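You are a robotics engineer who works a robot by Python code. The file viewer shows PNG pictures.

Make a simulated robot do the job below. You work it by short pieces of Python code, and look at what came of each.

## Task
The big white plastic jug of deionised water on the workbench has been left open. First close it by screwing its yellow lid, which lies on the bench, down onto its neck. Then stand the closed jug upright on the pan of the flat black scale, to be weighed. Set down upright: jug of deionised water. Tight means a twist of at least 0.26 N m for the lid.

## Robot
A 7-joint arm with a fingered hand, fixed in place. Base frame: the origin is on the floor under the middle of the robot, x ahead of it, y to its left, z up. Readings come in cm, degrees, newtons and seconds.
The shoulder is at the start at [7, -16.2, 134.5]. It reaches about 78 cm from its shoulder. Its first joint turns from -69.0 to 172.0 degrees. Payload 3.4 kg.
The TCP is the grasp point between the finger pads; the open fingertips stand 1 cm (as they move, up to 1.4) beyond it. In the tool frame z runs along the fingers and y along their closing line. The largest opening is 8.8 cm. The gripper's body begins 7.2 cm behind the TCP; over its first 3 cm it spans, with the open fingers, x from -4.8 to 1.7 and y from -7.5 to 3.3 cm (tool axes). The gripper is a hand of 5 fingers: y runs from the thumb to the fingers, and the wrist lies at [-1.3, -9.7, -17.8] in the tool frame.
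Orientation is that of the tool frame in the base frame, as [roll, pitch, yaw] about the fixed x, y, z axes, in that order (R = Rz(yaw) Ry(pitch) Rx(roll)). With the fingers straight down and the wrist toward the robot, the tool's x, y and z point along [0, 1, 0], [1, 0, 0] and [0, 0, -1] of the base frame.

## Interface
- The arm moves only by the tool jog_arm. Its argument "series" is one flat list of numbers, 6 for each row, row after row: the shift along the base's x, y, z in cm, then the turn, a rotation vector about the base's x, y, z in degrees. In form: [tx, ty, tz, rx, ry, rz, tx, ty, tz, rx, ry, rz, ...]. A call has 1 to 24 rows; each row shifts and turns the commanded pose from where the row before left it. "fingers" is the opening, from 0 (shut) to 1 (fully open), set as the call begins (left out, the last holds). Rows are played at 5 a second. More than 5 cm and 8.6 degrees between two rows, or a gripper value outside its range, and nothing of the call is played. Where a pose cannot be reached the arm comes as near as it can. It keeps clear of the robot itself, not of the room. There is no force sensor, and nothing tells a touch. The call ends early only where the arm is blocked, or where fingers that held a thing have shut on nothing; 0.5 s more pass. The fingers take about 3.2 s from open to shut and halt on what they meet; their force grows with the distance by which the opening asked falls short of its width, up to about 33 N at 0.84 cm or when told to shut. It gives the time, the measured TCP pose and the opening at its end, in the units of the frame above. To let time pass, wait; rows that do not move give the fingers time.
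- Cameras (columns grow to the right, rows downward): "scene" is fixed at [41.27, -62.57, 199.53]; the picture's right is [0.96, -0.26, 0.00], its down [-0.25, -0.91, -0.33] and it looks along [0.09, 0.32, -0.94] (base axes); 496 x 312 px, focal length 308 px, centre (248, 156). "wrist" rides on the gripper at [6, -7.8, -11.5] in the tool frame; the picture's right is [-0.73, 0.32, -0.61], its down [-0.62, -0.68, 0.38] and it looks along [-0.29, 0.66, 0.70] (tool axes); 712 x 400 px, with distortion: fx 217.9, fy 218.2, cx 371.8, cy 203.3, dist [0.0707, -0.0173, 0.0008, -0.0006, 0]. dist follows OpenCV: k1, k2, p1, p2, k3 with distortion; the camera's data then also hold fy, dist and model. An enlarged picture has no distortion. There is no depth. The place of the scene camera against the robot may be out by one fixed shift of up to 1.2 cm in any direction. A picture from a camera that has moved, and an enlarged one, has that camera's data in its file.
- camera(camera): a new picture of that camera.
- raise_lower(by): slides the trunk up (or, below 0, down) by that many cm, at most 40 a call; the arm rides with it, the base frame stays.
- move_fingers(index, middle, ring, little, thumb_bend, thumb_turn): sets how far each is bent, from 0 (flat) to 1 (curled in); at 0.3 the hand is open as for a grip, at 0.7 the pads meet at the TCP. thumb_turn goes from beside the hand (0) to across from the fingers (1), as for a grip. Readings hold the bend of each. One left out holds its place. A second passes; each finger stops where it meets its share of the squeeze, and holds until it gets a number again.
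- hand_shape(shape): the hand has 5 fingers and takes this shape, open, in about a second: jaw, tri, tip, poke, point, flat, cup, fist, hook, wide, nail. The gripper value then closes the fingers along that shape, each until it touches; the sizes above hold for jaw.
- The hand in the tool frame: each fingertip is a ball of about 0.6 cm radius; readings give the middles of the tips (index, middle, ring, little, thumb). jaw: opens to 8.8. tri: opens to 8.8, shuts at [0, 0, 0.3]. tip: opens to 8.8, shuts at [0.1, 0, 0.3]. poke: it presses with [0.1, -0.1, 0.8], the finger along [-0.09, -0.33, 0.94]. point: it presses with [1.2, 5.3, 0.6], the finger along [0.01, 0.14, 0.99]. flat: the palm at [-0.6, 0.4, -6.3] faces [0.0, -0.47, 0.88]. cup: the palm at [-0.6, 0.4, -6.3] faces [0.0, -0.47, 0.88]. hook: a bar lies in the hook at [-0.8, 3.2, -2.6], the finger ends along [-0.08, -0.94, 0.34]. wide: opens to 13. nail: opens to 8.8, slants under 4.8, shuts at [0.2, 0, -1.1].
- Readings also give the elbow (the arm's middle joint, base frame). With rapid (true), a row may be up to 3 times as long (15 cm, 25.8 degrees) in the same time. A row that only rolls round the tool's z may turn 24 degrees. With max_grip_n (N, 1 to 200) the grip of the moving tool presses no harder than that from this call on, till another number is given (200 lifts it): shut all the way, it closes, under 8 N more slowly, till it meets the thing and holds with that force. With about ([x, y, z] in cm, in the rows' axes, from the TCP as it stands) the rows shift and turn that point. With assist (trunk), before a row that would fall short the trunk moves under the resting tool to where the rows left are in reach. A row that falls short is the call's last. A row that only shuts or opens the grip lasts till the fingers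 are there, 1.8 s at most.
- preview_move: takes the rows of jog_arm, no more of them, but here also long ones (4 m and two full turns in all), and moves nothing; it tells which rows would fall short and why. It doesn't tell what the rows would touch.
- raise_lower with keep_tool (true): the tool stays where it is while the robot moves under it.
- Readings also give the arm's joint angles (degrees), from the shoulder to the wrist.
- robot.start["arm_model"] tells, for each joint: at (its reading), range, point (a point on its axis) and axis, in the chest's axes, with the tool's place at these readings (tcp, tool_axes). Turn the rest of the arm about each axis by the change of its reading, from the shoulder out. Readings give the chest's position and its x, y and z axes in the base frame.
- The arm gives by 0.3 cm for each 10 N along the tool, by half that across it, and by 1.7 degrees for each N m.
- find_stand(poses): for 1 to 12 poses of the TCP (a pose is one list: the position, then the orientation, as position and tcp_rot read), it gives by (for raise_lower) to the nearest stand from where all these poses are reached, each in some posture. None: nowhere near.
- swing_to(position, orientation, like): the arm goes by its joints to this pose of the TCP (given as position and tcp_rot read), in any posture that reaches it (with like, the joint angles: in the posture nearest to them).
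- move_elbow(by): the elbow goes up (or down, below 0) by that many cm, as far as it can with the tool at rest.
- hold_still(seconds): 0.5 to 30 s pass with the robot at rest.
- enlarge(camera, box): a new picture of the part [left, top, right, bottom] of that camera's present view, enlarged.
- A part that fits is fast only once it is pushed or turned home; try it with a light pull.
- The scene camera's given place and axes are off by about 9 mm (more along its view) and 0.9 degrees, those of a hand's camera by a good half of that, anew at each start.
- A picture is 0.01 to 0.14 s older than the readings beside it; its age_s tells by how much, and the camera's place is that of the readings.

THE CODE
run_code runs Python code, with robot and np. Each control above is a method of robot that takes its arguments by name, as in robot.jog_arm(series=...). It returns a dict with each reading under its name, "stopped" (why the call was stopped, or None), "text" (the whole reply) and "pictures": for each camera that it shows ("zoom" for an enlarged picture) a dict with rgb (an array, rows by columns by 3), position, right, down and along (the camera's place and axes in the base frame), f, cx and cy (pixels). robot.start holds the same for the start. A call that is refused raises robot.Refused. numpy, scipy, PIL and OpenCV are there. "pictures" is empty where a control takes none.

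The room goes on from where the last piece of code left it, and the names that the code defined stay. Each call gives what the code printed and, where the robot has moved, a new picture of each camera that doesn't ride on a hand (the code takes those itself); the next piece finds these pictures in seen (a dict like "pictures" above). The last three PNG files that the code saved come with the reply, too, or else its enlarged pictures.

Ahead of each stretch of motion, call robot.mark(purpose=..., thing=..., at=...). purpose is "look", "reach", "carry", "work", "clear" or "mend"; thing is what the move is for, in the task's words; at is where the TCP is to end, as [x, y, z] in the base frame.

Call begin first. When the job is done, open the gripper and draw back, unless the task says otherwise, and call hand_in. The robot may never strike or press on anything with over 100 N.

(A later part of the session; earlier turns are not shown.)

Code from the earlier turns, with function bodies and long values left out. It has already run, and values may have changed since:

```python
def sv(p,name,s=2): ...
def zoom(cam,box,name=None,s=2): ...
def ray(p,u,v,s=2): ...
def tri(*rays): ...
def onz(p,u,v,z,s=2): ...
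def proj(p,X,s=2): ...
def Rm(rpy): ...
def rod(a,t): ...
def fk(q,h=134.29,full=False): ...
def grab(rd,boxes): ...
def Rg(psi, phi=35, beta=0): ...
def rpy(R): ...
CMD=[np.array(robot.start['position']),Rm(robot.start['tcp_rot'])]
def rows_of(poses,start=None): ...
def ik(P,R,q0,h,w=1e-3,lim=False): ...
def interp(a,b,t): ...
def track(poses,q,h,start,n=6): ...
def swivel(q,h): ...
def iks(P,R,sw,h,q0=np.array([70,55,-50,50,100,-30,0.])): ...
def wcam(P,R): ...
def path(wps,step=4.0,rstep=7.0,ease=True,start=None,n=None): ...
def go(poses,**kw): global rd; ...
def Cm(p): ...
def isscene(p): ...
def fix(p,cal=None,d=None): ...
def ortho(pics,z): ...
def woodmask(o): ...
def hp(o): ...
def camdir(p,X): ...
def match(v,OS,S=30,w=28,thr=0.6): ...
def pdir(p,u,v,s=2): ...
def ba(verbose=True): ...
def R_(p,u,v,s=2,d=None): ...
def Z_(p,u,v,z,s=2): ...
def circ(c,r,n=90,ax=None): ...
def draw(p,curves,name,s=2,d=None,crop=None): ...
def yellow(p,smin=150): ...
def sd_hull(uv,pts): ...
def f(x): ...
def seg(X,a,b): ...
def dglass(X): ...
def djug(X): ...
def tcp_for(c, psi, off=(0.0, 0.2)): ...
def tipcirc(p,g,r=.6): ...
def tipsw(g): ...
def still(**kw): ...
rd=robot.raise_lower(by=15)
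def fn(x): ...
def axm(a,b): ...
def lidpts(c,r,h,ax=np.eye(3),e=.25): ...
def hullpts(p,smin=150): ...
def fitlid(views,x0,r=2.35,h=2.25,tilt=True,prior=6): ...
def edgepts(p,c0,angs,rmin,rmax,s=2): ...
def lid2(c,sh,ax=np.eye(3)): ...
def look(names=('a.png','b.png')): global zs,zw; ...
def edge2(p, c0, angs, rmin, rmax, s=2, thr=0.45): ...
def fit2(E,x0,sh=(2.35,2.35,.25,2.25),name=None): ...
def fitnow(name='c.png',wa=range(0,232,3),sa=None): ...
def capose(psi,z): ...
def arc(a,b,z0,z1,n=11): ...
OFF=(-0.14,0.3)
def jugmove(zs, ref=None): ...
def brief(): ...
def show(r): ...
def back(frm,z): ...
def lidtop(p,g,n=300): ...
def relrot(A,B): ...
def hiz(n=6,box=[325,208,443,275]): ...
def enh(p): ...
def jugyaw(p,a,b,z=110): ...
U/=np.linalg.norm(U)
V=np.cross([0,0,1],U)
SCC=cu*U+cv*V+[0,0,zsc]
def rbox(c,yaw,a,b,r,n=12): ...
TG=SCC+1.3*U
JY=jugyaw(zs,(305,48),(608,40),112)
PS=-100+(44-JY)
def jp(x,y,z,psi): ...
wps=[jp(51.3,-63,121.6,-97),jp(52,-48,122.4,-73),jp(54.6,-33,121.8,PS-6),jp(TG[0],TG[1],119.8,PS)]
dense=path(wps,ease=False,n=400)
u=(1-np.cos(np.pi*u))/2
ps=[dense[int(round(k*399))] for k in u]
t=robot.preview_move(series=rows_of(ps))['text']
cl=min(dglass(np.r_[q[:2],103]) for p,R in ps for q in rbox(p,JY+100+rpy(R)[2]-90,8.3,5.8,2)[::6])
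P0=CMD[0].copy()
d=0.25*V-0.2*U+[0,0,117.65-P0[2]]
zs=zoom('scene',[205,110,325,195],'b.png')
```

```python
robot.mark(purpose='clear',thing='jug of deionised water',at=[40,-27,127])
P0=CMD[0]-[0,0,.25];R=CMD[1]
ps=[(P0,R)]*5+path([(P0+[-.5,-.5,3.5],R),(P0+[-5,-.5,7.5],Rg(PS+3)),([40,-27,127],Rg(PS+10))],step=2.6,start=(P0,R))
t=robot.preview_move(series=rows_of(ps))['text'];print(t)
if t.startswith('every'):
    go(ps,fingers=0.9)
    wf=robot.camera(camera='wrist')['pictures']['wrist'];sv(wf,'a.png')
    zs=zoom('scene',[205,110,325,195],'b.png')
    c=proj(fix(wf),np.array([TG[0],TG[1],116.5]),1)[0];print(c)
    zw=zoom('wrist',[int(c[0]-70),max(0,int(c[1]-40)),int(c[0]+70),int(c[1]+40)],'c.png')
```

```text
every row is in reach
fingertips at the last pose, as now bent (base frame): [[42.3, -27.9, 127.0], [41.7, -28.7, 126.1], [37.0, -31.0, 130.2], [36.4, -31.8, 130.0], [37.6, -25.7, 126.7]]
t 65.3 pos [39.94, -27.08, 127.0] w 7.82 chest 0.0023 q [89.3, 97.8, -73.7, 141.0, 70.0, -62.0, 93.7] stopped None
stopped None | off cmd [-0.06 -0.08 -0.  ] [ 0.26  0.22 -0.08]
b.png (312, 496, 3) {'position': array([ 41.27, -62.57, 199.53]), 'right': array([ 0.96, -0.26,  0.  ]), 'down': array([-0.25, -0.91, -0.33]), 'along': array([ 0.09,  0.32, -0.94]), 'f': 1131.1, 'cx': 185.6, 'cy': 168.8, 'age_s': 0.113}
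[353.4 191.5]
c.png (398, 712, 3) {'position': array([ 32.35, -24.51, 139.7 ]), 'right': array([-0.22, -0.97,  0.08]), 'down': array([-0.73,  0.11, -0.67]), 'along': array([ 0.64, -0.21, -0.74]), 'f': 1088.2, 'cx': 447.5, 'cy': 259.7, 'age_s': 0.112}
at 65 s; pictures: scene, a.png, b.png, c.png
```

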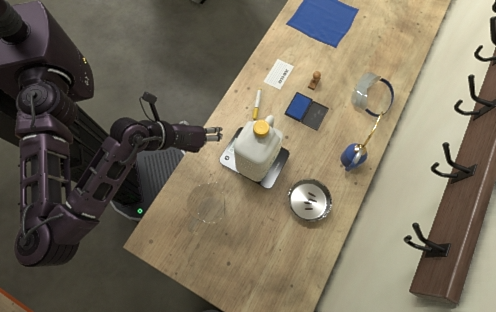

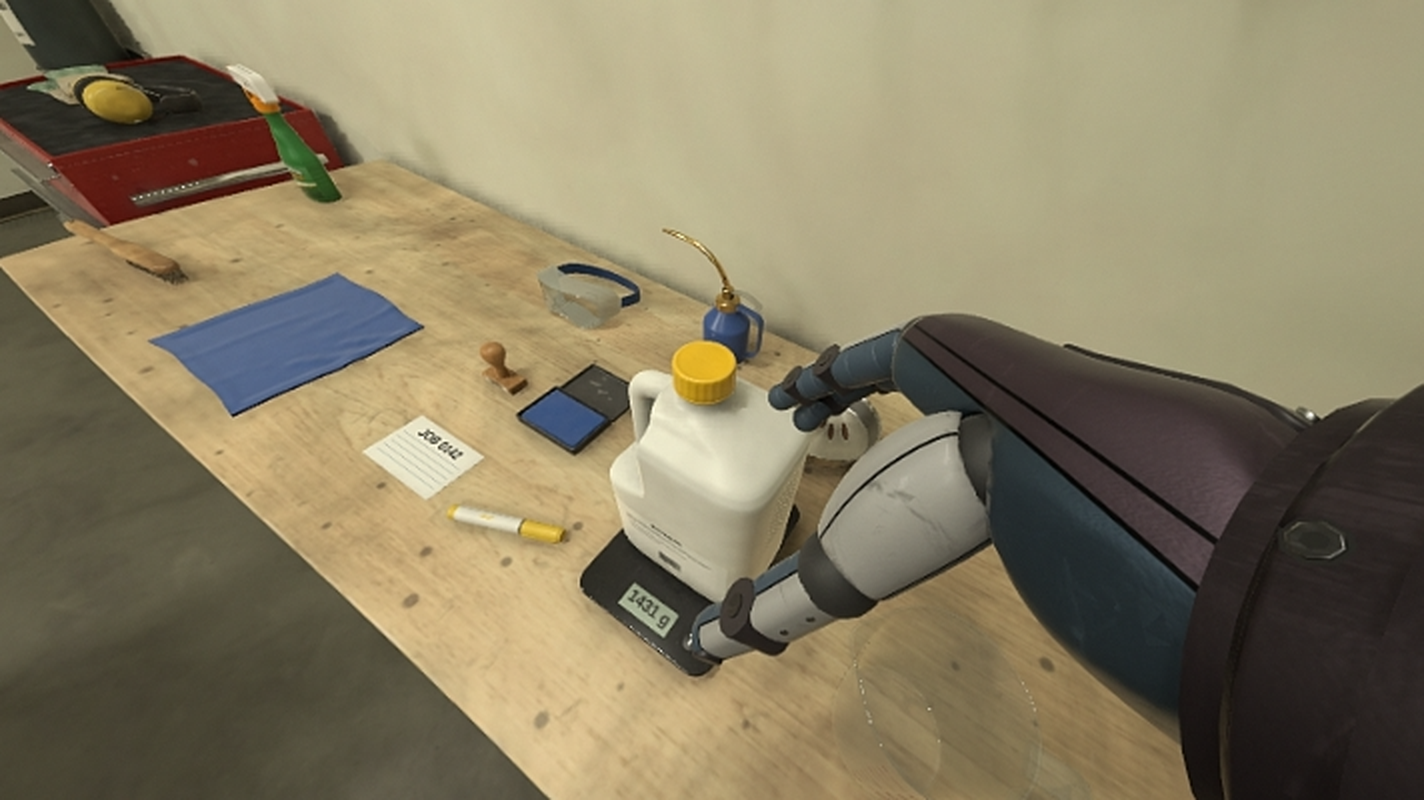

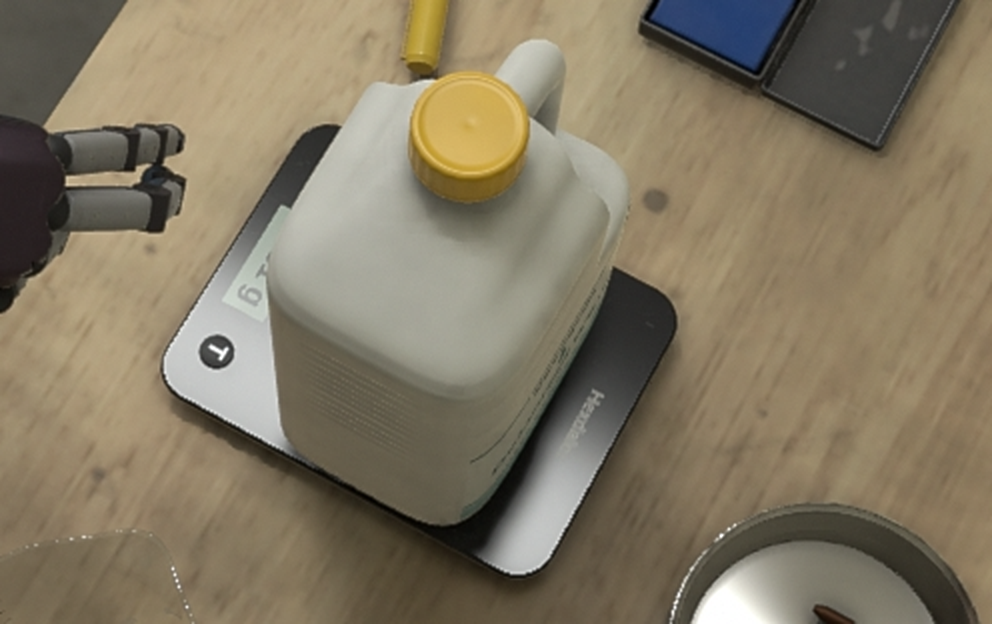

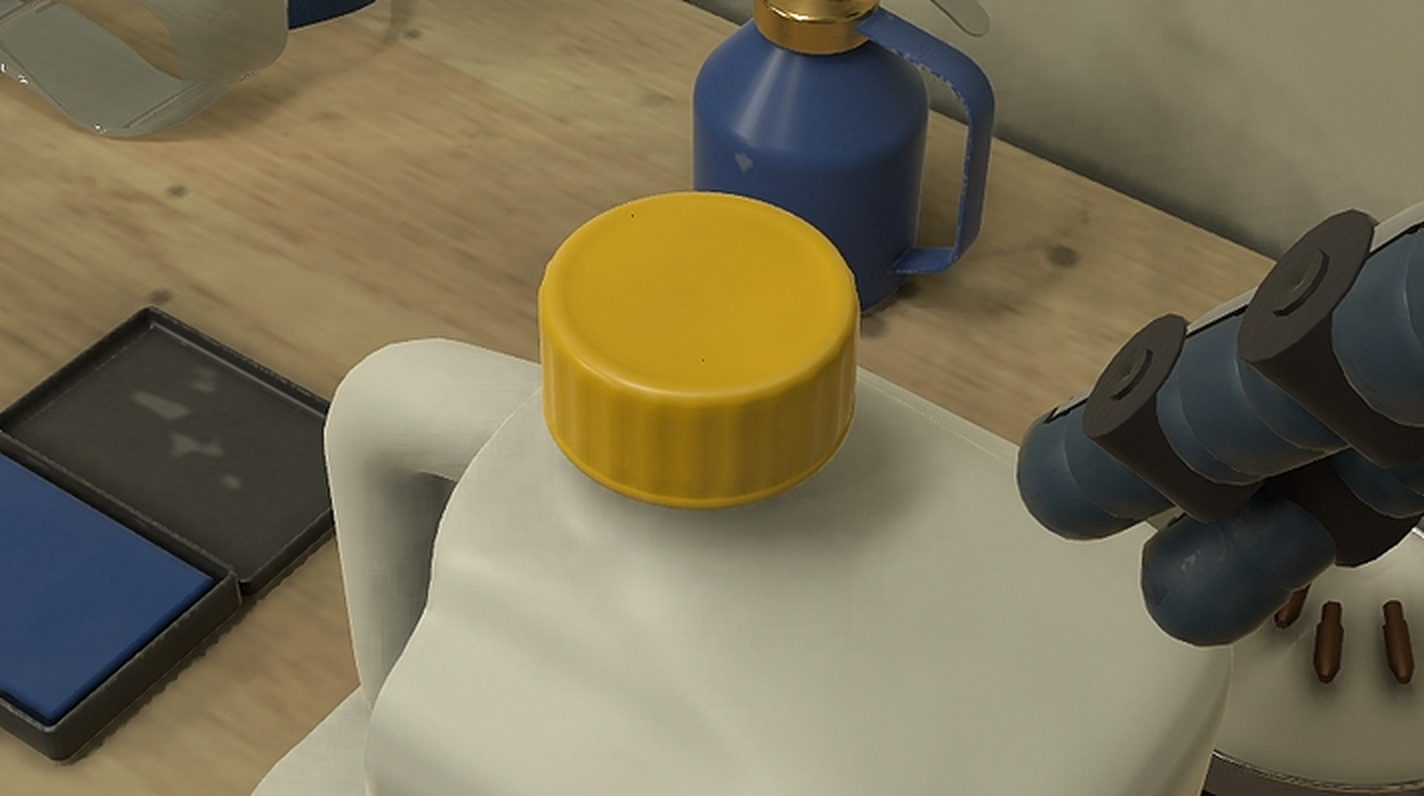

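Request:
hand_in()

```text
Handed in.
```

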